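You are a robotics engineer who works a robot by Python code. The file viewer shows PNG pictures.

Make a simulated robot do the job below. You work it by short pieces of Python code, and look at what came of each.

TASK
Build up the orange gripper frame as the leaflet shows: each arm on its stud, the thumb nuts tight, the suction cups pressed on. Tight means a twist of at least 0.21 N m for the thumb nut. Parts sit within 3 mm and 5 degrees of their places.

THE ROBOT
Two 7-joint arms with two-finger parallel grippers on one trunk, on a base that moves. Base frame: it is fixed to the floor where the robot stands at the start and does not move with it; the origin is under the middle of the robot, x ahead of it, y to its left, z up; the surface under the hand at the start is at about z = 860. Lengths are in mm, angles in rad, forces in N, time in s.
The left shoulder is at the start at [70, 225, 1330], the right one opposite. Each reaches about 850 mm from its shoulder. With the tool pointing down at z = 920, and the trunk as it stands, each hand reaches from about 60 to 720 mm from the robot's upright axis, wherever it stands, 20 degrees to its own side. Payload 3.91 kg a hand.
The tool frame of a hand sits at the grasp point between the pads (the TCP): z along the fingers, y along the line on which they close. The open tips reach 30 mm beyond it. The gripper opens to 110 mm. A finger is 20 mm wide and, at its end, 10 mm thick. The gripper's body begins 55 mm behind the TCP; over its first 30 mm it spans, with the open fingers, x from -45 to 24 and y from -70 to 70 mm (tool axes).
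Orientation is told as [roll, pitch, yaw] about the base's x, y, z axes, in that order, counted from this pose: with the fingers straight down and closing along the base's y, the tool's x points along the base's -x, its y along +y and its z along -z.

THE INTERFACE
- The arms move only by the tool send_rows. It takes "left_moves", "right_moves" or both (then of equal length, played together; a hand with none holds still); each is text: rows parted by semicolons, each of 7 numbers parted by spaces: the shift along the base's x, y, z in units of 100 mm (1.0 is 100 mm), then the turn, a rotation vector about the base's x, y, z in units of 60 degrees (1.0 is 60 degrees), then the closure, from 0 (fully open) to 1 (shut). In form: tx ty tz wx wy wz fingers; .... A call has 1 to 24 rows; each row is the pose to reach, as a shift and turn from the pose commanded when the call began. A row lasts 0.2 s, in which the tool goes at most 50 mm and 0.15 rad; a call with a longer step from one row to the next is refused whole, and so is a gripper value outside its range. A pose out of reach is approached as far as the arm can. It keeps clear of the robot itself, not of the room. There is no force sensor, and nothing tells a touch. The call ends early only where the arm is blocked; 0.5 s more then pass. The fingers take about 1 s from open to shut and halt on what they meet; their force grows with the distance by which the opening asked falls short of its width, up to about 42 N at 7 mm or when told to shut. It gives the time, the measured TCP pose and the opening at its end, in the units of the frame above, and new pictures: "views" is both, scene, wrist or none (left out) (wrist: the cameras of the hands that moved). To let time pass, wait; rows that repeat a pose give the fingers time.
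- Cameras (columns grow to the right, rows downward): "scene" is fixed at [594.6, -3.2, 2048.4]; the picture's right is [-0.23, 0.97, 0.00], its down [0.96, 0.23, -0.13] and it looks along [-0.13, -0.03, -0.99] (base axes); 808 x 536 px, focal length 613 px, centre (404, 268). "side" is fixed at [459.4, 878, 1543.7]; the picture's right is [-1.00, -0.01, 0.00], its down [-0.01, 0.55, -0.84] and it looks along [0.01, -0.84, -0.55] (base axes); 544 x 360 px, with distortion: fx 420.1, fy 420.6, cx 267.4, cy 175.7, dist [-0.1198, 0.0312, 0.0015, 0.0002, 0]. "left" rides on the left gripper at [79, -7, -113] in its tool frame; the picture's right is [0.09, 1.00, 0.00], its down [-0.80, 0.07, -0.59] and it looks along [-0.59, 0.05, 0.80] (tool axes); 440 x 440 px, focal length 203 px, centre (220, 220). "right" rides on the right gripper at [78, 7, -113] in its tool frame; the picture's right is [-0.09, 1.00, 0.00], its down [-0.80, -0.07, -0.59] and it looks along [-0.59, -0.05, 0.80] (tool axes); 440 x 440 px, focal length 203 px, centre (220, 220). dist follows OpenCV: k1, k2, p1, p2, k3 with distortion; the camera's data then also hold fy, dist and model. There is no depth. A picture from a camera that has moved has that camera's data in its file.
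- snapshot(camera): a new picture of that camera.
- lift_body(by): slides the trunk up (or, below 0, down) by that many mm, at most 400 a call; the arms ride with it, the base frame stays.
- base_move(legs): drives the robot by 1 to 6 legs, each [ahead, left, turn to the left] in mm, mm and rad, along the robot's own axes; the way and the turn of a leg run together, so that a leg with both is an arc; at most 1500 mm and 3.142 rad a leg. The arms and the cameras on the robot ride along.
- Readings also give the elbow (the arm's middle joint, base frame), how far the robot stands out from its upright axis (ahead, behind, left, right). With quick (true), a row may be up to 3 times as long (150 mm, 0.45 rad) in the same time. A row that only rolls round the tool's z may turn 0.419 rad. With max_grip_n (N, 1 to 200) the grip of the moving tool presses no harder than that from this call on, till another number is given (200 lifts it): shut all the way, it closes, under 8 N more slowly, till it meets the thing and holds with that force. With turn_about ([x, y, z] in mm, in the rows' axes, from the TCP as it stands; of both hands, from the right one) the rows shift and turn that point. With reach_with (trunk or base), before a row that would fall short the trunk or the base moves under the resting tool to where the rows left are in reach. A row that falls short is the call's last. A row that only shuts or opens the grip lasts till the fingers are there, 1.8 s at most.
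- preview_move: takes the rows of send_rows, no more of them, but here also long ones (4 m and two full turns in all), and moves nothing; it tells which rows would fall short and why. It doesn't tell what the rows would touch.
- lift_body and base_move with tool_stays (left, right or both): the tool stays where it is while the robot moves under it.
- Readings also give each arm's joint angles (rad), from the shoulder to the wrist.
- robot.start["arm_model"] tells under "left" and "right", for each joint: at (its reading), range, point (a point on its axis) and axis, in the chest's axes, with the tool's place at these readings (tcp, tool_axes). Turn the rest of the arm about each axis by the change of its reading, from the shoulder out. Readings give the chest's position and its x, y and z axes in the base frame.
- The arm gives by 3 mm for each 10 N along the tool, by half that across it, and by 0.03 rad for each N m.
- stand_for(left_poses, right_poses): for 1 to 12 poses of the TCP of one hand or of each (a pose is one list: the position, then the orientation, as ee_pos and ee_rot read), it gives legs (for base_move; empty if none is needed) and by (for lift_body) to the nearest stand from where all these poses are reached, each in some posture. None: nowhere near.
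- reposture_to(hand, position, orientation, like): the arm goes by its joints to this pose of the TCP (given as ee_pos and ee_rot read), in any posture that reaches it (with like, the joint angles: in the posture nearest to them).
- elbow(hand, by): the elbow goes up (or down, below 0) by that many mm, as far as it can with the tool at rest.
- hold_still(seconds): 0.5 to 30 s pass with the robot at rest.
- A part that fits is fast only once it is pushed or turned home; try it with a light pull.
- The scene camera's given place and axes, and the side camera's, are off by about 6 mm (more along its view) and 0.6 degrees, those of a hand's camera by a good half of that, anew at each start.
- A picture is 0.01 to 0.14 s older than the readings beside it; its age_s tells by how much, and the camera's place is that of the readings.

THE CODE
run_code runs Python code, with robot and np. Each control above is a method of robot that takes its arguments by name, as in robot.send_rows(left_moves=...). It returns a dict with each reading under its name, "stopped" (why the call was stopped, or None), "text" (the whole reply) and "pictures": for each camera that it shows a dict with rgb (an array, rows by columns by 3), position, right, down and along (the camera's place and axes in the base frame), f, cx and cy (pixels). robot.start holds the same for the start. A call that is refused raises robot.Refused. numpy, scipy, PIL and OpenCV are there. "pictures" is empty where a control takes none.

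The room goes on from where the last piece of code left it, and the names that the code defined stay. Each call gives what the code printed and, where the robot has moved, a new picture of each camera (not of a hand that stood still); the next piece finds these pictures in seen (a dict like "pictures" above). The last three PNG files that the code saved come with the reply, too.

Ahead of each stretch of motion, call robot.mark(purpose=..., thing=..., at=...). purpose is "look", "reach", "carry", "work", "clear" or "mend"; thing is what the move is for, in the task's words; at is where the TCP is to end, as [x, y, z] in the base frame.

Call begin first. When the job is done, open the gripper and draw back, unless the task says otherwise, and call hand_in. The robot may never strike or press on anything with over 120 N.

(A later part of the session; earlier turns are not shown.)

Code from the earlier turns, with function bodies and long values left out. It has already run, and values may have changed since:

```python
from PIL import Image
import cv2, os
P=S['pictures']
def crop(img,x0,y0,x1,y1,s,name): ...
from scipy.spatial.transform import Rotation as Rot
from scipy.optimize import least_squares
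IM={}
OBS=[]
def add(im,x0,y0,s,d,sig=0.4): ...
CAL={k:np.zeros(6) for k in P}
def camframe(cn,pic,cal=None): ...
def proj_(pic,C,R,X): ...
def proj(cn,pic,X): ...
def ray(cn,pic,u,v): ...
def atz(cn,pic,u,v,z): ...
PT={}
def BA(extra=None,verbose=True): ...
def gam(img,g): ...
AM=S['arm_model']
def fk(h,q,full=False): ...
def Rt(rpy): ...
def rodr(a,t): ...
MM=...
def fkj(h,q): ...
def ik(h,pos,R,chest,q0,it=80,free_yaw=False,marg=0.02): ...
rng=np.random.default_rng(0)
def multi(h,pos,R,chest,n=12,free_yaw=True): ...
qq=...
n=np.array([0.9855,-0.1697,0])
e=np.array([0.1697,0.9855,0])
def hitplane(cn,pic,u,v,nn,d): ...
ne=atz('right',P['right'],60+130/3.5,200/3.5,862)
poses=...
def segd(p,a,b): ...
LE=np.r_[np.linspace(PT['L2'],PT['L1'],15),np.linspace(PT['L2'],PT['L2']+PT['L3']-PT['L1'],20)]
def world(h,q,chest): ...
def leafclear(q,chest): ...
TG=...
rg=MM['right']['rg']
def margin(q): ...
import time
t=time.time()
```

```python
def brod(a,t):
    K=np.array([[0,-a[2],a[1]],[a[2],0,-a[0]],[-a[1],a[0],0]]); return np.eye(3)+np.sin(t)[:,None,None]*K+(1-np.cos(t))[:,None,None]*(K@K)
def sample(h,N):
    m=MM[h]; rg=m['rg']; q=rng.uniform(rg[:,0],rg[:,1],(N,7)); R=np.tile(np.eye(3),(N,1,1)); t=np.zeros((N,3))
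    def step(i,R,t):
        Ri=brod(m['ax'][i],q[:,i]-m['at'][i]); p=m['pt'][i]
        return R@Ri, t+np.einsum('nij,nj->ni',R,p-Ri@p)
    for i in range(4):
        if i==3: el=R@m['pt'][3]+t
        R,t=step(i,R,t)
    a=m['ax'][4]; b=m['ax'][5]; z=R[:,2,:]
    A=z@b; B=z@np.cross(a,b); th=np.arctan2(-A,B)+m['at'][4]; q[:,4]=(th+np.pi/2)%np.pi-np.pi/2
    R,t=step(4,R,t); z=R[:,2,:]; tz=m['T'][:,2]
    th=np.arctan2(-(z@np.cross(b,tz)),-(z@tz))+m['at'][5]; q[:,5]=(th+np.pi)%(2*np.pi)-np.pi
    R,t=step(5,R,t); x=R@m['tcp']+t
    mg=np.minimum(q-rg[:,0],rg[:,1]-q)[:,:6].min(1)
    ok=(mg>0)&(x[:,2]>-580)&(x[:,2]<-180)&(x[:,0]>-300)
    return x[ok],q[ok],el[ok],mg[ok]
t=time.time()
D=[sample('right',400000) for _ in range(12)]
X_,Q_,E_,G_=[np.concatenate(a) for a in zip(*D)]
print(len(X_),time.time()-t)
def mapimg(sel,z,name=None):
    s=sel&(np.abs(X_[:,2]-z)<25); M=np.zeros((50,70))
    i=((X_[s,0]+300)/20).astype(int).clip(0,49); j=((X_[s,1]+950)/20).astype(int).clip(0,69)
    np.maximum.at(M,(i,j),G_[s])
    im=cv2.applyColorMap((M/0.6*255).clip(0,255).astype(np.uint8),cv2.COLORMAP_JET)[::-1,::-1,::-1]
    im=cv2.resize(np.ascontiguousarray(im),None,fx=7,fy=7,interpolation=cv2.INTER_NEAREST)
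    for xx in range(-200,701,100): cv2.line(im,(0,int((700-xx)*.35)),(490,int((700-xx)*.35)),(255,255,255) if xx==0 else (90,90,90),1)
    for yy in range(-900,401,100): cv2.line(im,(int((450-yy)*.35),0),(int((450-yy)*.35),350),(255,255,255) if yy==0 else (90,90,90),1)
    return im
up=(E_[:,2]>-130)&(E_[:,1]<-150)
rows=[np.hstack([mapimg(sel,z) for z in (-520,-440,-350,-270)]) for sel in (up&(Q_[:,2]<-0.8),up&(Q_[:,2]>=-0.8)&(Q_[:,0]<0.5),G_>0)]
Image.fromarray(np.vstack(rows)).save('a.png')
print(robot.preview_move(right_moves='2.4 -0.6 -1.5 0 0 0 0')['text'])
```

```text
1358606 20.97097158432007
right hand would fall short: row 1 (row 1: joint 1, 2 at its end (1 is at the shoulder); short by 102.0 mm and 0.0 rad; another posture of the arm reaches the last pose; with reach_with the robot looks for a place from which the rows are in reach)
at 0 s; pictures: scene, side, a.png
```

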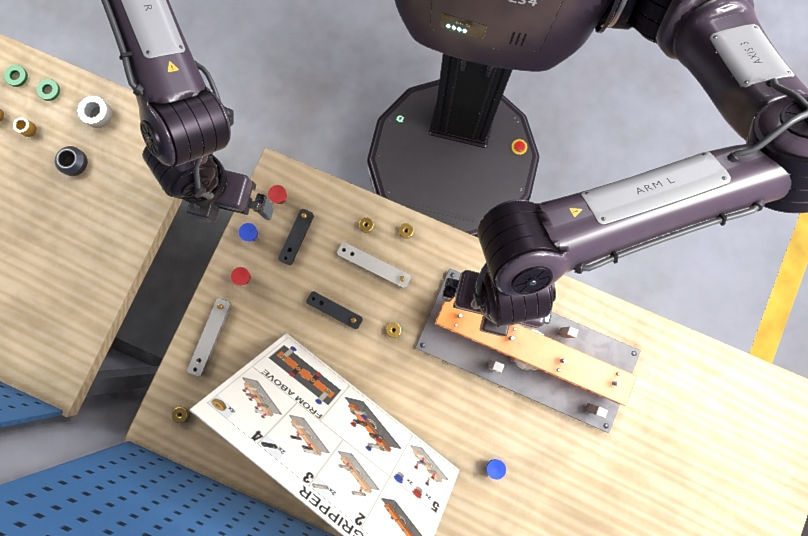

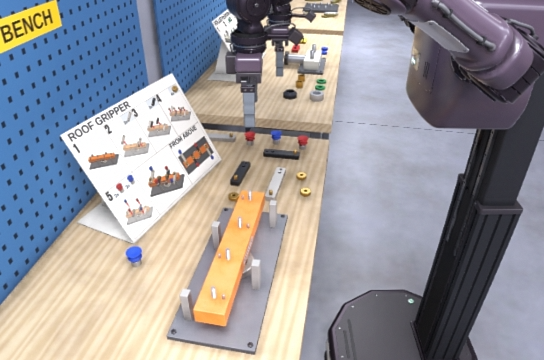

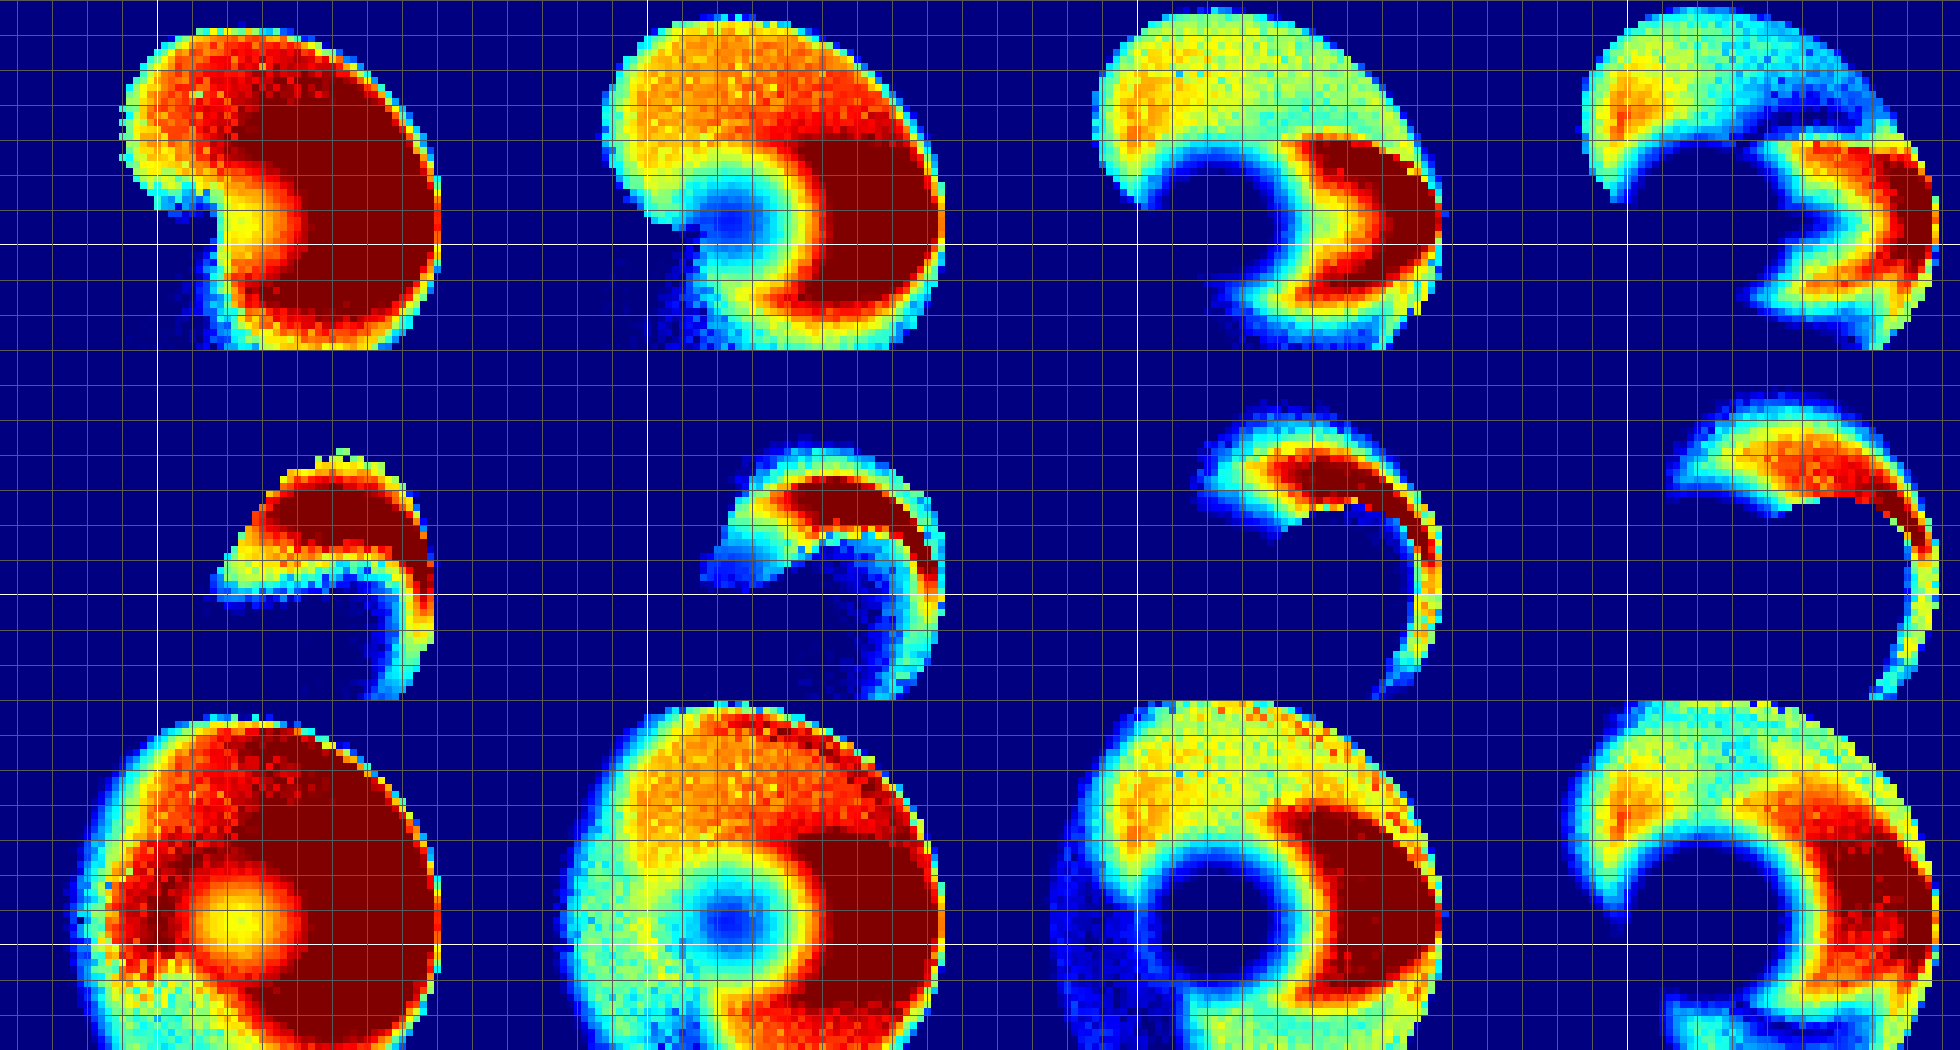

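```python
from scipy.spatial import cKDTree
from scipy.ndimage import map_coordinates
fam=up&(Q_[:,2]<-0.8)&(Q_[:,3]>0.35)
G2=np.minimum(G_,(Q_[:,3]-0.35))
V=np.zeros((51,71,21))
ii=np.round((X_[fam]-[-300,-950,-580])/20).astype(int).clip(0,[50,70,20])
np.maximum.at(V,tuple(ii.T),G2[fam])
def mg(Pw,bx,by,hd,dz):
    Rc=rodr(np.array([0,0,1.]),hd); p=(np.array(Pw,float)-[bx+6*np.cos(hd),by+6*np.sin(hd),1329+dz])@Rc
    return map_coordinates(V,((p-[-300,-950,-580])/20).T,order=1)
ph={'arms':[[690,-382,893],[690,-382,980],[500,77,1020],[446,-131,893],[446,-131,960],[580,366,1020],[445,-269,893],[445,-269,970],[535,272,1020],[546,170,1020]],
'nuts':[[378,-139,893],[378,-139,940],[371,-60,893],[371,-60,940],[566,368,1020],[549,270,1020]],
'N4':[[815,-392,893],[815,-392,950],[515,74,1020]],
'cups':[[364,-318,900],[364,-318,970],[407,93,1020],[478,283,1020],[603,160,1020]],
'B2':[[768,207,900],[768,207,960],[674,350,1020],[674,350,985]]}
res=[]
dzs=np.arange(-100,111,15)
for hd in [45,50,55,60,65,70]:
  for nb in [50,70,90]:
    for by in range(-160,41,20):
        bx=(nb+0.1697*by)/0.9855
        M=np.array([[mg(v,bx,by,np.radians(hd),dz).min() for dz in dzs] for v in ph.values()])
        res.append((M.max(1).min(),M.min(0).max(),hd,round(bx),by,M.max(1),dzs[M.argmax(1)],dzs[M.min(0).argmax()]))
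for r in sorted(res,key=lambda r:-r[0])[:12]: print(r)
print()
for r in sorted(res,key=lambda r:-r[1])[:6]: print(r)
```

```text
(np.float64(0.23902764765982426), np.float64(0.08359555826537135), 55, 88, -20, array([0.29, 0.28, 0.24, 0.28, 0.24]), array([110, 110,  35, 110,  50]), np.int64(50))
(np.float64(0.2169556313099249), np.float64(0.08782437963501062), 60, 84, -40, array([0.29, 0.27, 0.22, 0.29, 0.28]), array([110, 110,  35, 110,  20]), np.int64(65))
(np.float64(0.2141030085744388), np.float64(0.08722681421671996), 50, 91, 0, array([0.3 , 0.28, 0.21, 0.27, 0.27]), array([110, 110,  20, 110, -10]), np.int64(50))
(np.float64(0.2115894799270775), np.float64(0.07728375820454177), 45, 91, 0, array([0.31, 0.28, 0.22, 0.33, 0.21]), array([110, 110, -25, 110, -25]), np.int64(50))
(np.float64(0.20386277207032058), np.float64(0.0765668658750523), 60, 81, -60, array([0.29, 0.27, 0.27, 0.32, 0.2 ]), array([110, 110,  50, 110, -10]), np.int64(50))
(np.float64(0.20145535246384094), np.float64(0.07570131263127021), 50, 88, -20, array([0.29, 0.28, 0.26, 0.31, 0.2 ]), array([110, 110,  20, 110, -25]), np.int64(50))
(np.float64(0.19882541572148066), np.float64(0.09817047075346198), 70, 74, -100, array([0.29, 0.27, 0.2 , 0.32, 0.23]), array([110, 110,  35, 110, -10]), np.int64(65))
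(np.float64(0.1986760405632652), np.float64(0.08548560363631312), 65, 78, -80, array([0.28, 0.27, 0.26, 0.32, 0.2 ]), array([110, 110,  50, 110, -25]), np.int64(65))
(np.float64(0.19729938085936938), np.float64(0.06726091264101937), 60, 88, -20, array([0.29, 0.26, 0.2 , 0.24, 0.33]), array([110, 110,  35, 110,  50]), np.int64(50))
(np.float64(0.19329957462845906), np.float64(0.07903521306809827), 65, 81, -60, array([0.29, 0.27, 0.19, 0.28, 0.3 ]), array([110, 110,  35, 110,  50]), np.int64(50))
(np.float64(0.18686169061718283), np.float64(0.08018063568864833), 70, 78, -80, array([0.29, 0.27, 0.19, 0.28, 0.28]), array([110, 110,  20, 110,  35]), np.int64(65))
(np.float64(0.1853638350606448), np.float64(0.07951078898624866), 55, 84, -40, array([0.29, 0.28, 0.25, 0.31, 0.19]), array([110, 110,  35, 110, -10]), np.int64(65))

(np.float64(0.19882541572148066), np.float64(0.09817047075346198), 70, 74, -100, array([0.29, 0.27, 0.2 , 0.32, 0.23]), array([110, 110,  35, 110, -10]), np.int64(65))
(np.float64(0.2169556313099249), np.float64(0.08782437963501062), 60, 84, -40, array([0.29, 0.27, 0.22, 0.29, 0.28]), array([110, 110,  35, 110,  20]), np.int64(65))
(np.float64(0.2141030085744388), np.float64(0.08722681421671996), 50, 91, 0, array([0.3 , 0.28, 0.21, 0.27, 0.27]), array([110, 110,  20, 110, -10]), np.int64(50))
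(np.float64(0.1986760405632652), np.float64(0.08548560363631312), 65, 78, -80, array([0.28, 0.27, 0.26, 0.32, 0.2 ]), array([110, 110,  50, 110, -25]), np.int64(65))
(np.float64(0.23902764765982426), np.float64(0.08359555826537135), 55, 88, -20, array([0.29, 0.28, 0.24, 0.28, 0.24]), array([110, 110,  35, 110,  50]), np.int64(50))
(np.float64(0.18686169061718283), np.float64(0.08018063568864833), 70, 78, -80, array([0.29, 0.27, 0.19, 0.28, 0.28]), array([110, 110,  20, 110,  35]), np.int64(65))
at 0 s; pictures: none, as the robot has not moved
```

```python
def rd(r,h='right'):
    print({k:r[k] for k in ['stopped','clock',h+'_ee_pos',h+'_ee_rot',h+'_finger_gap',h+'_joint angles',h+'_elbow','robot x, y, heading','chest position'] if k in r})
robot.mark(purpose='reach',thing='grey arm',at=[650,-377,1000])
r=robot.lift_body(by=100); rd(r)
r=robot.base_move(legs=[[34,-104,1.047]]); print(r['text']); LAST=r
```

```text
{'stopped': None, 'clock': 1.8, 'right_ee_pos': [441.2, -322.4, 1255.9], 'right_ee_rot': [0.002, 0.002, 0.001], 'right_finger_gap': 109.9, 'right_joint angles': [-0.489, 2.283, 0.464, 1.972, -1.173, 0.506, 2.414], 'right_elbow': [179.5, -444.1, 1598.7], 'robot x, y, heading': [-0.6, -0.4, 0.001], 'chest position': [6.2, -1.8, 1429.4]}
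clock: 4.9
left_ee_pos: [247.5, 411.5, 1308.2]
left_ee_rot: [0.002, 0.002, 1.046]
left_finger_gap: 110.2
left_joint angles: [2.154, 0.391, -1.916, 1.581, -1.464, 0.531, 2.697]
left_elbow: [-45.5, 358.9, 1581.7]
right_ee_pos: [578.4, 150.6, 1256.5]
right_ee_rot: [0.002, 0.002, 1.049]
right_finger_gap: 109.9
right_joint angles: [-0.485, 2.283, 0.463, 1.974, -1.175, 0.506, 2.414]
right_elbow: [556.9, -138.5, 1601.5]
trunk travel left (down, up): [-925.0, 15.0]
robot x, y, heading: [79.0, -72.7, 1.049]
stands out: [553.0, 265.0, 394.0, 530.0]
chest position: [81.5, -65.4, 1431.3]
chest axes: [[0.5009, 0.8655, -0.0041], [-0.8655, 0.5009, 0.0013], [0.0032, 0.0029, 1.0]]
at 5 s; pictures: scene, right, left, side
```

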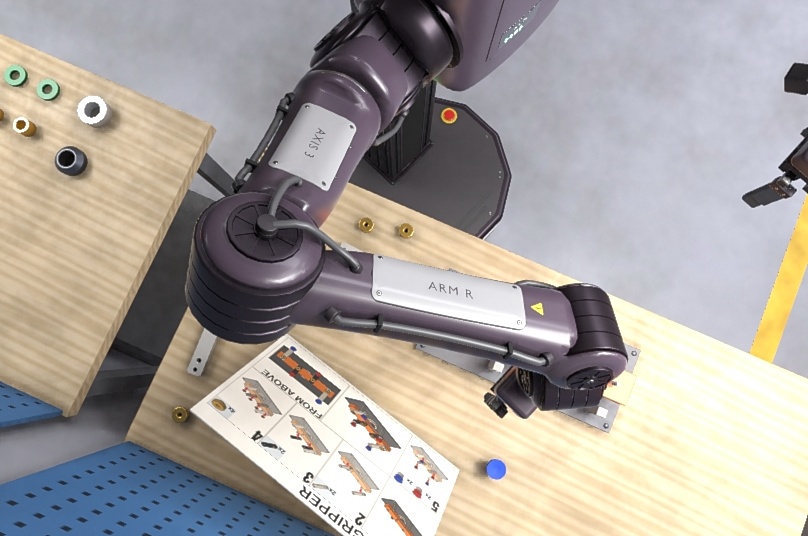

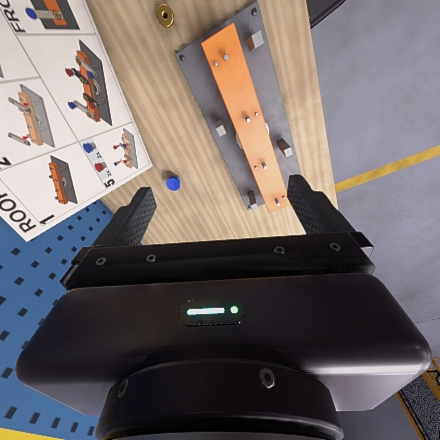

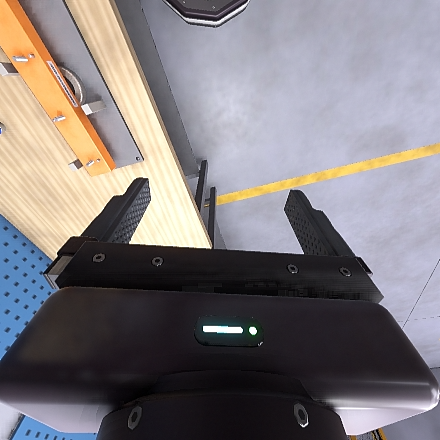

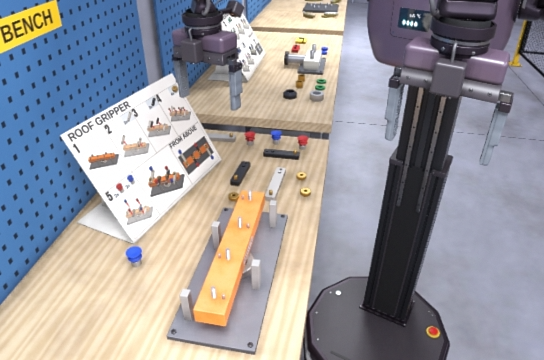

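```python
from PIL import ImageDraw
IM['right1']=('right',seen['right']); IM['left1']=('left',seen['left'])
MONT={}
def montage(im,names,name='a.png',half=10,s=12,pts=None,g=1.0,cols=6):
    cn,pic=IM[im]; img=gam(pic['rgb'],g); tiles=[]; MONT[im]={}
    for nme in names:
        X=(pts or {}).get(nme,PT.get(nme)); u,v=proj(cn,pic,X)[0]
        if not(0<u<img.shape[1] and 0<v<img.shape[0]): continue
        W=2*half*s
        M=np.array([[1/s,0,u-half+0.5/s-0.5],[0,1/s,v-half+0.5/s-0.5]])
        t=Image.fromarray(cv2.warpAffine(img,M,(W,W),flags=cv2.INTER_CUBIC|cv2.WARP_INVERSE_MAP)); d=ImageDraw.Draw(t)
        c=W//2; d.line([c-4,c,c+4,c],fill=(0,255,0)); d.line([c,c-4,c,c+4],fill=(0,255,0)); d.text((3,3),nme,fill=(255,0,255)); d.rectangle([0,0,W-1,W-1],outline=(0,0,0))
        k=len(tiles); MONT[im][nme]=(u-half-(k%cols)*2*half,v-half-(k//cols)*2*half,s); tiles.append(t)
    out=Image.new('RGB',(W*min(cols,len(tiles)),W*((len(tiles)+cols-1)//cols)))
    for k,t in enumerate(tiles): out.paste(t,((k%cols)*W,(k//cols)*W))
    out.save(name)
def addm(im,d,sig=0.3):
    for nme,(X,Y) in d.items():
        x0,y0,s=MONT[im][nme]; OBS.append((im,nme,x0+X/s,y0+Y/s,sig))
montage('right1','S1 S2 S3 S4 P1 P2 P3 P4 T1 T2 T3 T4 b1 b2 b4 N3 B2 O1 O2 O4 L3'.split())
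CH=(np.array(LAST['chest position']),LAST['robot x, y, heading'][2])
qnow=np.array(LAST['right_joint angles'])
tgt=[655,-378,985]
for q0 in ([0.17,1.88,-1.76,1.44,0,0.44,0],[0.0,1.6,-1.2,1.3,-0.4,0.3,0],[0.8,1.6,-2.0,1.3,-0.4,0.3,0]):
    best=min([ik('right',tgt,Rt([0,0,-0.126]),CH,q0[:6]+[j]) for j in (-2,0,2)],key=lambda a:a[1]); q=best[0]; print(q,best[1])
    for s_ in np.linspace(0,1,9):
        qq=qnow+(q-qnow)*s_; W,R=world('right',qq,CH); print('  ',W[7].round(),R[:,2],round(leafclear(qq,CH)),W[3].round())
```

```text
[ 0.82  2.   -2.15  1.53 -0.3   0.32  2.41] 0.011394871849164318
   [ 573.  149. 1263.] [ 0.  0. -1.] 377 [ 554. -136. 1604.]
   [ 641.  104. 1247.] [ 0.02  0.03 -1.  ] 297 [ 548. -169. 1606.]
   [ 698.   44. 1227.] [ 0.05  0.05 -1.  ] 220 [ 541. -201. 1603.]
   [ 739.  -28. 1201.] [ 0.06  0.07 -1.  ] 149 [ 534. -233. 1595.]
   [ 759. -106. 1166.] [ 0.07  0.08 -0.99] 88 [ 527. -262. 1581.]
   [ 759. -183. 1123.] [ 0.08  0.08 -0.99] 45 [ 521. -287. 1564.]
   [ 739. -256. 1076.] [ 0.06  0.06 -1.  ] 31 [ 515. -308. 1543.]
   [ 703. -321. 1028.] [ 0.04  0.04 -1.  ] 45 [ 510. -325. 1521.]
   [ 655. -378.  985.] [ 0.  0. -1.] 116 [ 507. -336. 1498.]
[ 0.2   1.89 -1.85  1.54  0.07  0.34  2.68] 0.004669653332225441
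   [ 573.  149. 1263.] [ 0.  0. -1.] 377 [ 554. -136. 1604.]
   [ 626.  114. 1226.] [-0.03  0.04 -1.  ] 305 [ 556. -159. 1598.]
   [ 672.   65. 1187.] [-0.04  0.07 -1.  ] 234 [ 557. -182. 1589.]
   [ 707.    3. 1146.] [-0.04  0.1  -0.99] 170 [ 557. -204. 1578.]
   [ 727.  -68. 1105.] [-0.03  0.11 -0.99] 119 [ 556. -224. 1566.]
   [ 731. -146. 1065.] [-0.01  0.11 -0.99] 84 [ 555. -243. 1552.]
   [ 718. -225. 1030.] [ 0.    0.08 -1.  ] 51 [ 553. -259. 1537.]
   [ 692. -304. 1002.] [ 0.    0.05 -1.  ] 34 [ 551. -273. 1522.]
   [ 655. -378.  985.] [ 0.  0. -1.] 116 [ 549. -284. 1506.]
[ 1.11  2.08 -2.22  1.51 -0.52  0.27  2.25] 0.00444312052657785
   [ 573.  149. 1263.] [ 0.  0. -1.] 377 [ 554. -136. 1604.]
   [ 649.  100. 1260.] [ 0.06  0.03 -1.  ] 295 [ 543. -173. 1611.]
   [ 712.   34. 1253.] [ 0.1   0.04 -0.99] 219 [ 532. -210. 1611.]
   [ 756.  -45. 1235.] [ 0.14  0.05 -0.99] 154 [ 521. -246. 1603.]
   [ 777. -129. 1205.] [ 0.15  0.05 -0.99] 97 [ 509. -280. 1588.]
   [ 775. -209. 1160.] [ 0.14  0.05 -0.99] 43 [ 499. -309. 1567.]
   [ 751. -279. 1105.] [ 0.11  0.04 -0.99] 14 [ 490. -333. 1540.]
   [ 709. -336. 1045.] [ 0.06  0.02 -1.  ] 56 [ 484. -351. 1511.]
   [ 655. -378.  985.] [ 0.  0. -1.] 116 [ 479. -363. 1480.]
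at 5 s; pictures: a.png
```

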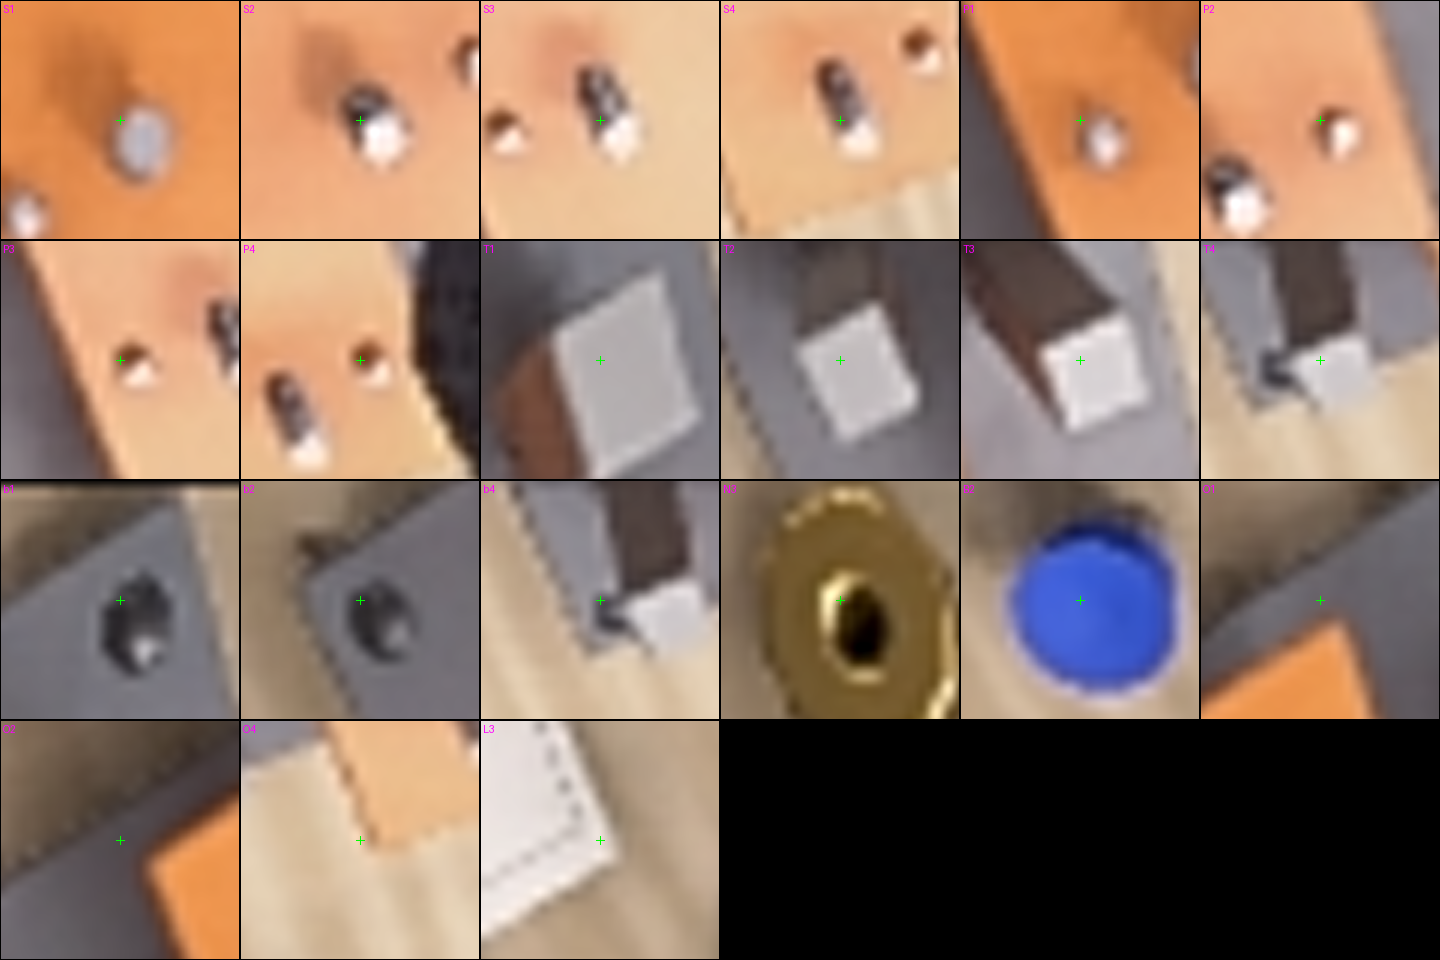

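```python
addm('right1',dict(S1=(141,142),S2=(382,141),S3=(619,139),S4=(859,137),P1=(1105,145),P2=(1342,138),P3=(141,374),P4=(378,373),T1=(627,376),T2=(859,374),T3=(1095,374),T4=(1335,372),
  b1=(139,625),b2=(381,621),N3=(858,626),B2=(1096,613),O1=(1341,620),O2=(145,864),O4=(378,852),L3=(620,857)))
from scipy.sparse import lil_matrix
DP={}  # per-image pose correction
LOOSE={'right0','left0'}
def camframe(cn,pic,cal=None,dp=None):
    c=(CAL if cal is None else cal)[cn]
    if dp is None: dp=pic.get('dp',np.zeros(6))
    c=c+dp
    if '_R' not in pic:
        R=np.array([pic['right'],pic['down'],pic['along']],float).T
        U,_,Vt=np.linalg.svd(R); pic['_R']=U@Vt
    R=pic['_R']; t=np.linalg.norm(c[3:6])
    return np.array(pic['position'])+R@c[:3], R@(rodr(c[3:6]/t,t) if t>1e-12 else np.eye(3))
def struct(X,cal):
    r=[]
    def same(l,s):
        l=[a for a in l if a in X]
        if len(l)>1:
            z=np.array([X[a][2] for a in l]); r.extend((z-z.mean())/s)
    for l in ('S1 S2 S3 S4','P1 P2 P3 P4','T1 T2 T3 T4 O1 O2 O3 O4','b1 b2 b3 b4','Ah Ap Bh Bp Ch Cp Dh Dp','Ab Bb Cb Db','N1 N2 N3 N4','R1 R2 B1 B2'): same(l.split(),0.2)
    d=(X['S4']-X['S1'])/3
    r.extend((X['S2']-X['S1']-d)[:2]/0.15); r.extend((X['S3']-X['S1']-2*d)[:2]/0.15)
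    u=np.array([d[1],-d[0],0])/np.linalg.norm(d[:2])
    for i,s_ in zip('1234',(1,-1,1,-1)): r.extend((X['P'+i]-X['S'+i]-18*s_*u)[:2]/0.2)
    return r
def BA(extra=struct,verbose=True):
    cnt={}
    for o in OBS: cnt.setdefault(o[1],[]).append(o)
    names=[n_ for n_ in cnt if len(cnt[n_])>=2]
    for n_ in names:
        if n_ not in PT:
            o=cnt[n_][0]; PT[n_]=atz(*IM[o[0]],o[2],o[3],880)
    cams=list(CAL); idx={n_:i for i,n_ in enumerate(names)}; by={}
    for o in OBS:
        if o[1] in idx: by.setdefault(o[0],[]).append(o)
    hims=[im for im in by if IM[im][0] in('left','right')]
    arr={im:(np.array([idx[o[1]] for o in l]),np.array([[o[2],o[3]] for o in l]),np.array([o[4] for o in l])[:,None]) for im,l in by.items()}
    sg={'scene':[4,4,7,.007,.007,.007],'side':[4,4,7,.007,.007,.007],'left':[2,2,3,.004,.004,.004],'right':[2,2,3,.004,.004,.004]}
    nc=6*len(cams); nh=6*len(hims)
    def un(x): return {c:x[6*i:6*i+6] for i,c in enumerate(cams)},{c:x[nc+6*i:nc+6*i+6] for i,c in enumerate(hims)}, x[nc+nh:].reshape(-1,3)
    def f(x):
        cal,dp,X=un(x); r=[]
        for im,(ii,uv,s) in arr.items():
            cn,pic=IM[im]; C,R=camframe(cn,pic,cal,dp.get(im,np.zeros(6)))
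            r.append(((proj_(pic,C,R,X[ii])-uv)/s).ravel())
        for c in cams: r.append(cal[c]/sg[c])
        for im in hims: r.append(dp[im]/np.array([.3,.3,.3,.001,.001,.001])/(3 if im in LOOSE else 1))
        if extra: r.append(np.array(extra({n_:X[i] for n_,i in idx.items()},cal)))
        return np.concatenate(r)
    x0=np.concatenate([CAL[c] for c in cams]+[IM[im][1].get('dp',np.zeros(6)) for im in hims]+[PT[n_] for n_ in names])
    s=least_squares(f,x0,loss='soft_l1',x_scale='jac',max_nfev=15)
    cal,dp,X=un(s.x)
    for c in cams: CAL[c]=cal[c].copy()
    for im in hims: IM[im][1]['dp']=dp[im].copy()
    for n_ in names: PT[n_]=X[idx[n_]].copy()
    cov=np.linalg.inv(s.jac.T@s.jac); i=cams.index('right')*6
    if verbose:
        print('right cal',CAL['right'][:3],np.degrees(CAL['right'][3:]),'sd',np.sqrt(np.diag(cov)[i:i+3]),np.degrees(np.sqrt(np.diag(cov)[i+3:i+6])))
        for im,(ii,uv,sg_) in arr.items():
            e_=proj(*IM[im],X[ii])-uv; d=dp.get(im,np.zeros(6))
            print(im,'rms',np.sqrt((e_**2).mean()).round(2),'dp',d[:3],(d[3:]*1000),[(names[i],e_[j].round(1).tolist()) for j,i in enumerate(ii) if np.abs(e_[j]).max()>0.8])
    return names
def show(l): print('; '.join(f'{k} {PT[k].round(1).tolist()}' for k in l.split()))
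t=time.time(); BA(); print(time.time()-t)
show('S1 S2 S3 S4 P1 T1 Bh Bp Bb Ah Ab N3 R2')
for tgt in ([540,-345,1080],[560,-355,1050]):
  for q0 in ([0.17,1.88,-1.76,1.44,0,0.44,2.6],[-0.3,2.0,-1.4,1.9,0.2,0.2,2.6]):
    q,e_=ik('right',tgt,Rt([0,0,-0.126]),CH,q0); print(q,e_)
    for s_ in np.linspace(0.25,1,7):
        qq=qnow+(q-qnow)*s_; W,R=world('right',qq,CH); print('  ',W[7].round(),R[:,2],round(leafclear(qq,CH)),W[3].round())
```

```text
right cal [-1.34  0.44 -4.07] [-0.02 -0.03  0.04] sd [1.66 1.63 2.32] [0.14 0.16 0.14]
scene0 rms 0.17 dp [0. 0. 0.] [0. 0. 0.] []
left0 rms 0.21 dp [ 0.19 -0.32  0.07] [0.25 1.53 1.49] []
side0 rms 0.19 dp [0. 0. 0.] [0. 0. 0.] []
right0 rms 0.16 dp [ 0.15  0.16 -0.11] [-0.25  2.58  0.39] []
right1 rms 0.12 dp [-0.04 -0.01 -0.01] [ 0.01 -0.26 -0.  ] []
2.5632827281951904
S1 [514.5, 75.8, 964.5]; S2 [531.5, 174.4, 964.5]; S3 [548.5, 273.0, 964.6]; S4 [565.6, 371.6, 964.6]; P1 [532.2, 72.8, 948.5]; T1 [459.0, 85.5, 938.6]; Bh [710.9, -385.5, 869.4]; Bp [729.0, -388.1, 869.4]; Bb [601.2, -371.5, 879.9]; Ah [440.9, -150.5, 869.4]; Ab [466.0, -42.9, 879.9]; N3 [565.7, -36.1, 870.3]; R2 [536.0, -345.0, 892.7]
[ 0.13  2.31 -1.89  2.12  0.11  0.19  2.55] 0.008169764673439366
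   [ 633.   48. 1179.] [-0.02 -0.05 -1.  ] 260 [ 545. -163. 1611.]
   [ 649.  -17. 1146.] [-0.03 -0.05 -1.  ] 215 [ 540. -179. 1614.]
   [ 652.  -86. 1120.] [-0.05 -0.05 -1.  ] 182 [ 533. -196. 1616.]
   [ 643. -157. 1101.] [-0.05 -0.03 -1.  ] 153 [ 525. -213. 1618.]
   [ 620. -226. 1088.] [-0.04 -0.01 -1.  ] 117 [ 516. -230. 1619.]
   [ 585. -289. 1081.] [-0.03 -0.   -1.  ] 135 [ 506. -248. 1619.]
   [ 540. -345. 1080.] [-0. -0. -1.] 189 [ 495. -265. 1618.]
[-0.31  2.24 -1.74  2.11  0.45  0.15  2.7 ] 0.002872365355613566
   [ 612.   59. 1148.] [-0.08 -0.02 -1.  ] 278 [ 557. -149. 1598.]
   [ 619.   -3. 1105.] [-0.12 -0.02 -0.99] 243 [ 557. -158. 1595.]
   [ 617.  -71. 1073.] [-0.14 -0.01 -0.99] 212 [ 557. -167. 1593.]
   [ 607. -142. 1054.] [-0.14  0.01 -0.99] 162 [ 556. -176. 1592.]
   [ 590. -213. 1049.] [-0.11  0.03 -0.99] 127 [ 554. -185. 1592.]
   [ 567. -281. 1058.] [-0.07  0.02 -1.  ] 140 [ 551. -194. 1593.]
   [ 540. -345. 1080.] [-0.  0. -1.] 189 [ 547. -203. 1595.]
[ 0.15  2.19 -1.89  2.    0.12  0.19  2.58] 0.10137295466301588
   [ 642.   53. 1179.] [-0.02 -0.01 -1.  ] 254 [ 549. -169. 1605.]
   [ 661.  -10. 1143.] [-0.03 -0.01 -1.  ] 206 [ 545. -186. 1604.]
   [ 668.  -79. 1112.] [-0.04  0.   -1.  ] 170 [ 541. -205. 1602.]
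   [ 661. -151. 1086.] [-0.04  0.01 -1.  ] 145 [ 535. -223. 1600.]
   [ 640. -223. 1067.] [-0.03  0.02 -1.  ] 95 [ 529. -241. 1596.]
   [ 606. -292. 1055.] [-0.02  0.01 -1.  ] 105 [ 522. -258. 1592.]
   [ 560. -355. 1050.] [-0. -0. -1.] 167 [ 514. -274. 1588.]
[-0.31  2.13 -1.7   1.99  0.42  0.15  2.74] 0.0011122198045399967
   [ 622.   65. 1150.] [-0.08  0.   -1.  ] 273 [ 560. -154. 1592.]
   [ 634.    5. 1104.] [-0.11  0.02 -0.99] 233 [ 562. -165. 1587.]
   [ 636.  -62. 1067.] [-0.12  0.03 -0.99] 199 [ 562. -176. 1582.]
   [ 629. -135. 1043.] [-0.11  0.04 -0.99] 154 [ 562. -187. 1577.]
   [ 613. -210. 1031.] [-0.09  0.05 -1.  ] 102 [ 561. -198. 1573.]
   [ 590. -284. 1033.] [-0.05  0.03 -1.  ] 109 [ 560. -209. 1570.]
   [ 560. -355. 1050.] [ 0.  0. -1.] 167 [ 557. -219. 1568.]
at 5 s; pictures: none, as the robot has not moved
```

```python
def simpath(q,way,ch,step=25,pr=True):
    W,R=world('right',q,ch); p0=W[7]; y0=way[0][4] if len(way[0])>4 else None
    yaw0=simpath.yaw
    mid=MM['right']['rg'].mean(1); span=np.ptp(MM['right']['rg'],axis=1)/2
    for w in way:
        p1=np.array(w[:3],float); yaw1=np.radians(w[3]); N=int(max(np.linalg.norm(p1-p0)/step,abs(yaw1-yaw0)/0.15))+1; worst=0; mm=9; lc=999
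        for k in range(1,N+1):
            x,Rq,J,_=fkj('right',q); g=-((q-mid)/span)**5/span; g[6]=0
            q=q+0.15*(np.eye(7)-np.linalg.pinv(J)@J)@g
            q,e_=ik('right',p0+(p1-p0)*k/N,Rt([0,0,yaw0+(yaw1-yaw0)*k/N]),ch,q); worst=max(worst,e_); mm=min(mm,margin(q)); lc=min(lc,leafclear(q,ch))
        if pr: print(w,q,'err %.1f m %.2f leaf %.0f'%(worst,mm,lc),world('right',q,ch)[0][3].round())
        p0,yaw0=p1,yaw1
    simpath.yaw=yaw0
    return q
q,e_=ik('right',[540,-345,1080],Rt([0,0,np.radians(173)]),CH,[0.5,2.2,-2.0,2.1,0,0.2,-0.6]); print(q,e_); qB=q.copy()
simpath.yaw=np.radians(173)
q=simpath(q,[[690,-383,950,173],[695,-383,891,173],[600,-330,1000,173],[500,78,1010,170],[500,78,970,170],[500,60,1010,170],[443,-142,980,257],[443,-142,891,257],[450,-100,1000,250],[574,370,1010,170],[574,370,970,170],[570,360,1020,170],
 [448,-270,1000,170],[448,-270,891,170],[450,-200,1010,170],[535,275,1010,170],[535,275,970,170],[535,275,1020,170],[550,-177,1000,255],[550,-177,891,255],[550,-177,1000,255],[540,173,1010,170],[540,173,970,170]],CH)
for s_ in np.linspace(0.25,1,7):
    qq=qnow+(qB-qnow)*s_; W,R=world('right',qq,CH); print('  ',W[7].round(),R[:,2],round(leafclear(qq,CH)),W[3].round())
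```

```text
[ 0.37  2.37 -1.95  2.12 -0.1   0.19 -0.69] 0.001722026068105275
[690, -383, 950, 173] [ 0.48  1.75 -2.05  1.32 -0.01  0.42 -0.49] err 0.0 m 0.26 leaf 106 [ 553. -292. 1461.]
[695, -383, 891, 173] [ 0.41  1.51 -2.17  1.09  0.2   0.42 -0.28] err 0.0 m 0.40 leaf 104 [ 568. -267. 1397.]
[600, -330, 1000, 173] [ 0.41  2.05 -1.91  1.84 -0.12  0.16 -0.57] err 0.0 m 0.43 leaf 98 [ 519. -306. 1540.]
[500, 78, 1010, 170] [ 0.72  1.22 -1.18  2.03 -1.29 -0.42  0.34] err 0.0 m 0.17 leaf 97 [ 589. -185. 1348.]
[500, 78, 970, 170] [ 0.67  1.18 -1.24  1.93 -1.18 -0.46  0.26] err 0.0 m 0.23 leaf 295 [ 586. -179. 1333.]
[500, 60, 1010, 170] [ 0.71  1.29 -1.21  2.07 -1.25 -0.41  0.33] err 0.0 m 0.22 leaf 301 [ 589. -200. 1360.]
[443, -142, 980, 257] [ 0.31  1.8  -1.6   2.35 -0.32 -0.53 -1.71] err 0.0 m 0.16 leaf 233 [ 557. -282. 1478.]
[443, -142, 891, 257] [ 0.25  1.51 -1.65  2.06 -0.21 -0.54 -1.75] err 0.0 m 0.23 leaf 204 [ 570. -262. 1395.]
[450, -100, 1000, 250] [ 0.4   1.77 -1.46  2.39 -0.6  -0.52 -1.39] err 0.0 m 0.12 leaf 210 [ 559. -281. 1469.]
[574, 370, 1010, 170] [ 1.25  0.18 -1.36  0.36 -1.33 -0.25 -0.23] err 0.1 m 0.04 leaf 268 [ 480.  109. 1344.]
[574, 370, 970, 170] [ 1.18  0.07 -0.9   0.05 -1.14 -0.62 -0.64] err 0.2 m 0.02 leaf 422 [ 453.  122. 1331.]
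[570, 360, 1020, 170] [ 1.13  0.27 -0.95  0.53 -1.41 -0.62 -0.27] err 0.1 m 0.05 leaf 426 [ 498.   83. 1319.]
[448, -270, 1000, 170] [ 0.33  2.03 -2.05  2.28  0.11 -0.27 -0.59] err 0.0 m 0.02 leaf 211 [ 523. -300. 1541.]
[448, -270, 891, 170] [ 0.33  1.6  -2.11  1.95  0.22 -0.34 -0.44] err 0.0 m 0.29 leaf 178 [ 565. -277. 1421.]
[450, -200, 1010, 170] [ 0.37  2.03 -1.83  2.39 -0.15 -0.39 -0.41] err 0.0 m 0.12 leaf 180 [ 525. -300. 1538.]
[535, 275, 1010, 170] [ 1.11  0.64 -1.36  1.26 -1.39 -0.32  0.2 ] err 0.0 m 0.06 leaf 227 [ 564.   -5. 1325.]
[535, 275, 970, 170] [ 1.08  0.6  -1.41  1.17 -1.29 -0.31  0.15] err 0.0 m 0.13 leaf 360 [ 556.    1. 1313.]
[535, 275, 1020, 170] [ 1.16  0.65 -1.4   1.29 -1.39 -0.28  0.23] err 0.0 m 0.07 leaf 360 [ 567.   -4. 1336.]
[550, -177, 1000, 255] [ 0.79  2.   -1.83  2.16 -0.56 -0.2  -1.83] err 0.0 m 0.09 leaf 148 [ 511. -330. 1504.]
[550, -177, 891, 255] [ 0.71  1.62 -2.01  1.85 -0.28 -0.23 -1.79] err 0.0 m 0.41 leaf 97 [ 566. -275. 1425.]
[550, -177, 1000, 255] [ 0.74  1.99 -1.8   2.16 -0.54 -0.19 -1.82] err 0.0 m 0.36 leaf 105 [ 514. -326. 1507.]
[540, 173, 1010, 170] [ 1.08  0.98 -1.44  1.67 -1.31 -0.29  0.29] err 0.0 m 0.16 leaf 162 [ 595.  -98. 1348.]
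[540, 173, 970, 170] [ 1.03  0.94 -1.5   1.59 -1.2  -0.31  0.23] err 0.0 m 0.21 leaf 319 [ 590.  -91. 1335.]
   [ 645.   42. 1199.] [ 0.03 -0.06 -1.  ] 252 [ 538. -171. 1619.]
   [ 666.  -26. 1174.] [ 0.03 -0.07 -1.  ] 201 [ 528. -191. 1624.]
   [ 673.  -98. 1152.] [ 0.02 -0.07 -1.  ] 162 [ 517. -212. 1628.]
   [ 663. -170. 1132.] [ 0.01 -0.06 -1.  ] 139 [ 504. -235. 1629.]
   [ 637. -238. 1114.] [ 0.   -0.04 -1.  ] 113 [ 490. -258. 1628.]
   [ 595. -297. 1096.] [ 0.   -0.02 -1.  ] 134 [ 475. -280. 1624.]
   [ 540. -345. 1080.] [ 0. -0. -1.] 189 [ 459. -302. 1618.]
at 5 s; pictures: none, as the robot has not moved
```

```python
robot.mark(purpose='reach',thing='grey arm',at=[693,-383,891])
CMD=dict(p=np.array([540.,-345,1080]),yaw=np.radians(173),c=0.0,tilt=np.zeros(3))
r=robot.reposture_to(hand='right',position=CMD['p'].tolist(),orientation=[0,0,CMD['yaw']],like=qB.tolist()); rd(r); LAST=r
```

```text
{'stopped': None, 'clock': 9.9, 'right_ee_pos': [539.1, -345.5, 1078.7], 'right_ee_rot': [-0.001, 0.0, 3.02], 'right_finger_gap': 109.9, 'right_joint angles': [0.344, 2.377, -1.946, 2.133, -0.075, 0.187, -0.684], 'right_elbow': [463.5, -300.2, 1620.5], 'robot x, y, heading': [78.9, -72.7, 1.049], 'chest position': [82.2, -69.1, 1429.6]}
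at 10 s; pictures: scene, right, side
```

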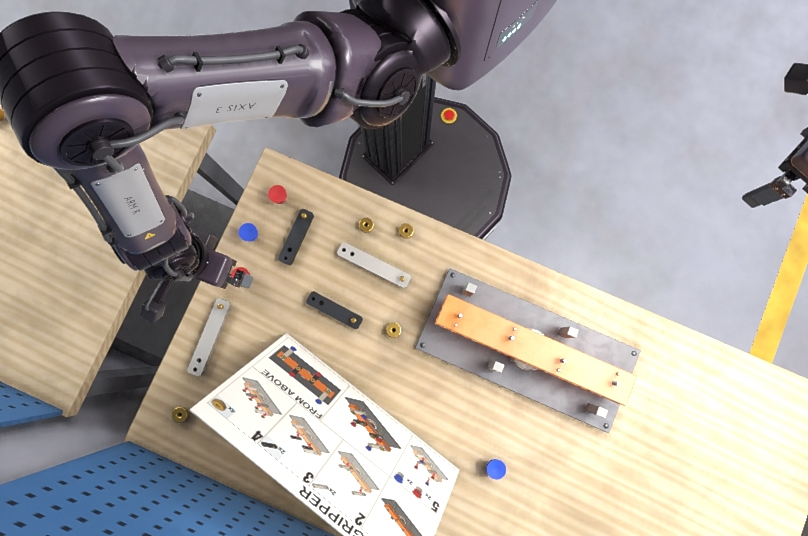

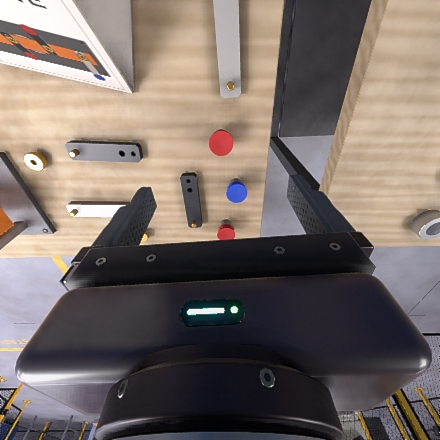

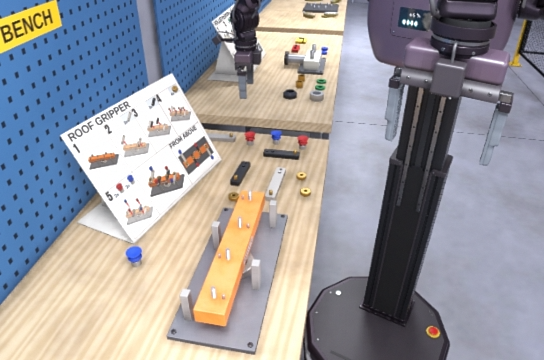

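```python
IM['right2']=('right',seen['right']); IM['scene2']=('scene',seen['scene'])
montage('right2','Bb R2 B1 R1 Ch Cp Cb Dh Dp Db N3 Ab b1 L1'.split(),half=15,s=8)
```

```text
at 10 s; pictures: a.png
```

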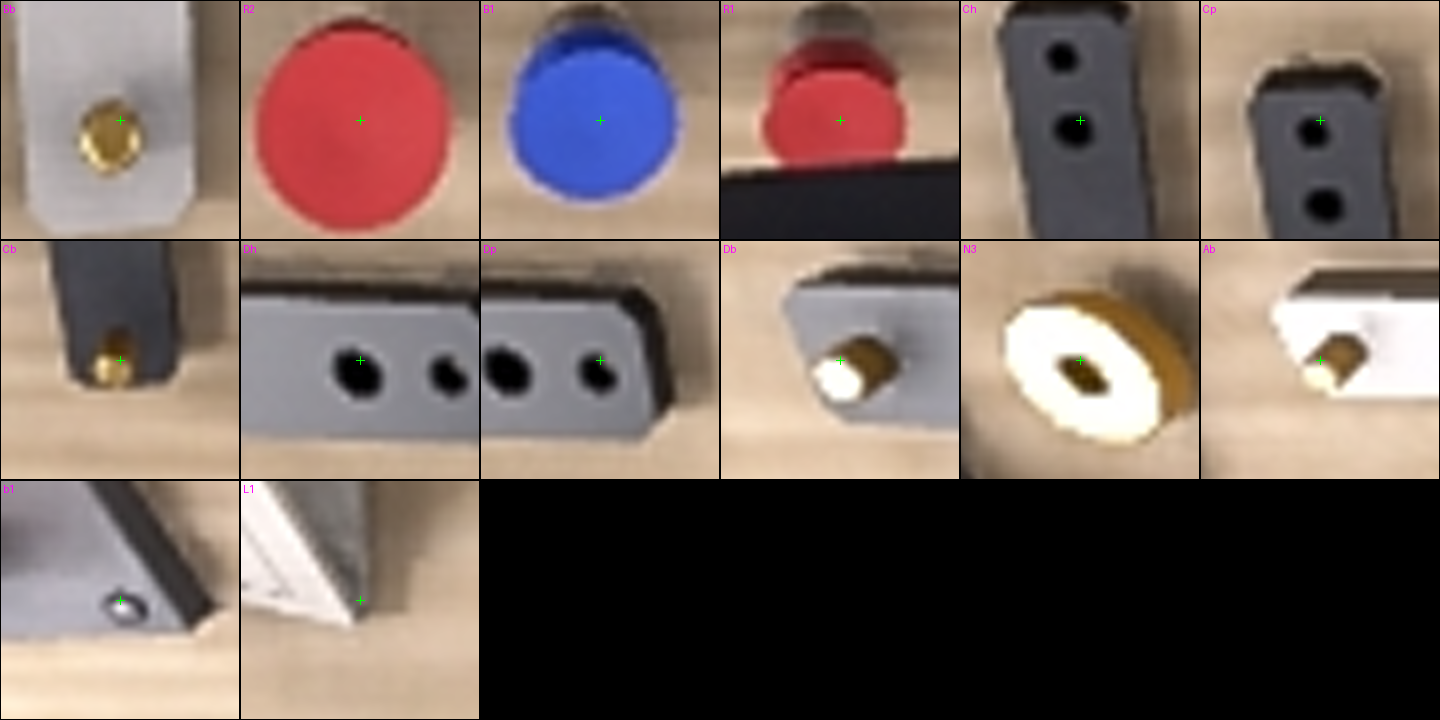

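```python
addm('right2',dict(Bb=(109,137),R2=(353,129),B1=(594,126),Ch=(1074,131),Cp=(1313,132),Cb=(114,370),Dh=(358,373),Dp=(599,373),Db=(838,379),N3=(1083,374),Ab=(1322,377),b1=(124,610),L1=(354,626)))
BA(); show('S1 S2 S3 S4 P1 T1 Bh Bp Bb Ah Ab Ch Cb Dh Db N3 R2 L1 L2 b1')
def pose(r,h='right'): return np.array(r[h+'_ee_pos']),Rt(r[h+'_ee_rot'])
def build(way,v=42,w=0.135,ease=True,blend=35):
    """way: list of (x,y,z,yaw_rad or None,gap_mm or None). Returns rows as absolute arrays [x,y,z,yaw,c]."""
    K=[np.r_[CMD['p'],CMD['yaw'],CMD['c']]]
    for a in way:
        k=K[-1].copy(); k[:3]=a[:3]
        if len(a)>3 and a[3] is not None: k[3]=a[3]
        if len(a)>4 and a[4] is not None: k[4]=1-a[4]/110.
        K.append(k)
    K=np.array(K); pts=[K[0]]
    for i in range(1,len(K)-1):
        a,b=K[i-1]-K[i],K[i+1]-K[i]; la,lb=np.linalg.norm(a[:3])+1e-9,np.linalg.norm(b[:3])+1e-9
        d=min(blend,0.45*la,0.45*lb); A=K[i]+a*d/la; B=K[i]+b*d/lb
        for t in np.linspace(0,1,9): pts.append((1-t)**2*A+2*t*(1-t)*K[i]+t*t*B)
    pts.append(K[-1]); pts=np.array(pts); d=np.diff(pts,axis=0)
    s=np.r_[0,np.cumsum(np.maximum(np.maximum(np.linalg.norm(d[:,:3],axis=1)/v,np.abs(d[:,3])/w),1e-6))]
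    L=s[-1]
    if ease:
        N=max(2,int(np.ceil(L+1.4))); wt=np.ones(N); wt[0]=0.55; wt[-1]=0.35
        if N>3: wt[-2]=0.75
    else: N=max(1,int(np.ceil(L))); wt=np.ones(N)
    u=np.cumsum(wt)/wt.sum()*L
    return np.array([np.interp(u,s,pts[:,j]) for j in range(5)]).T
def totext(rows):
    out=[]
    for k in rows:
        d=(k[:3]-CMD['p'])/100; out.append('%.5f %.5f %.5f 0 0 %.5f %.4f'%(*d,(k[3]-CMD['yaw'])/(np.pi/3),np.clip(k[4],0,1)))
    return '; '.join(out)
def send(rows,views='wrist',quiet=False,**kw):
    global LAST
    rows=np.atleast_2d(np.array(rows,float))
    for i in range(0,len(rows),24):
        ch=rows[i:i+24]
        r=robot.send_rows(right_moves=totext(ch),views=views,**kw); LAST=r
        CMD['p']=ch[-1,:3].copy(); CMD['yaw']=ch[-1,3]; CMD['c']=ch[-1,4]
        if r['stopped']: print('STOPPED',r['text']); break
    if not quiet: st(r)
    return r
def wrap(a): return (a+np.pi)%(2*np.pi)-np.pi
def st(r):
    p=np.array(r['right_ee_pos']); o=r['right_ee_rot']
    print('t %.1f'%r['clock'],'pos',p,'err',(p-CMD['p']).round(1),'rot',o,'yawerr %.3f'%wrap(o[2]-CMD['yaw']),'gap',r['right_finger_gap'],'q',np.array(r['right_joint angles']),'chest z',r['chest position'][2])
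def prev(rows): print(len(rows),'rows:',robot.preview_move(right_moves=totext(rows[-24:] if len(rows)>24 else rows))['text'])
u=PT['Bp']-PT['Bb']; u[2]=0; u/=np.linalg.norm(u); yawB=np.arctan2(u[1],u[0])+np.pi; print(np.degrees(yawB))
g=PT['Bh']-20*u
rows=build([(g[0]-10*u[0],g[1]-10*u[1],945,yawB,52)]); prev(rows); print(rows)
```

```text
right cal [-0.32  0.01 -4.87] [-0.01 -0.07  0.09] sd [0.69 1.4  1.92] [0.12 0.12 0.1 ]
scene0 rms 0.18 dp [0. 0. 0.] [0. 0. 0.] []
left0 rms 0.22 dp [ 0.16 -0.36  0.01] [0.26 1.63 1.59] []
side0 rms 0.21 dp [0. 0. 0.] [0. 0. 0.] []
right0 rms 0.19 dp [ 0.13  0.07 -0.18] [-0.04  2.65 -1.1 ] []
right1 rms 0.12 dp [-0.03 -0.02  0.05] [-0.08  0.06 -0.33] []
right2 rms 0.14 dp [ 0.01  0.01 -0.05] [ 0.07 -0.37  0.61] []
S1 [513.2, 75.8, 965.2]; S2 [530.2, 174.2, 965.2]; S3 [547.3, 272.7, 965.3]; S4 [564.3, 371.2, 965.2]; P1 [530.8, 72.7, 949.2]; T1 [457.7, 85.4, 939.4]; Bh [709.2, -384.5, 870.4]; Bp [727.2, -387.1, 870.4]; Bb [599.9, -370.5, 881.2]; Ah [439.7, -150.1, 870.4]; Ab [464.5, -42.8, 881.2]; Ch [460.6, -271.4, 870.4]; Cb [389.7, -259.4, 881.3]; Dh [546.8, -184.5, 870.4]; Db [564.6, -114.3, 881.3]; N3 [564.3, -36.0, 871.2]; R2 [535.1, -344.5, 892.8]; L1 [619.3, -235.8, 862.3]; L2 [757.4, -296.8, 1121.0]; b1 [433.4, 50.2, 870.5]
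172.58031834727882
7 rows: every row is in reach
[[ 553.57 -348.47 1066.86    3.02    0.05]
 [ 578.25 -354.79 1042.96    3.02    0.14]
 [ 602.93 -361.1  1019.07    3.02    0.24]
 [ 627.6  -367.41  995.18    3.01    0.33]
 [ 652.28 -373.73  971.28    3.01    0.42]
 [ 670.79 -378.46  953.36    3.01    0.49]
 [ 679.42 -380.67  945.      3.01    0.53]]
at 10 s; pictures: scene, side
```

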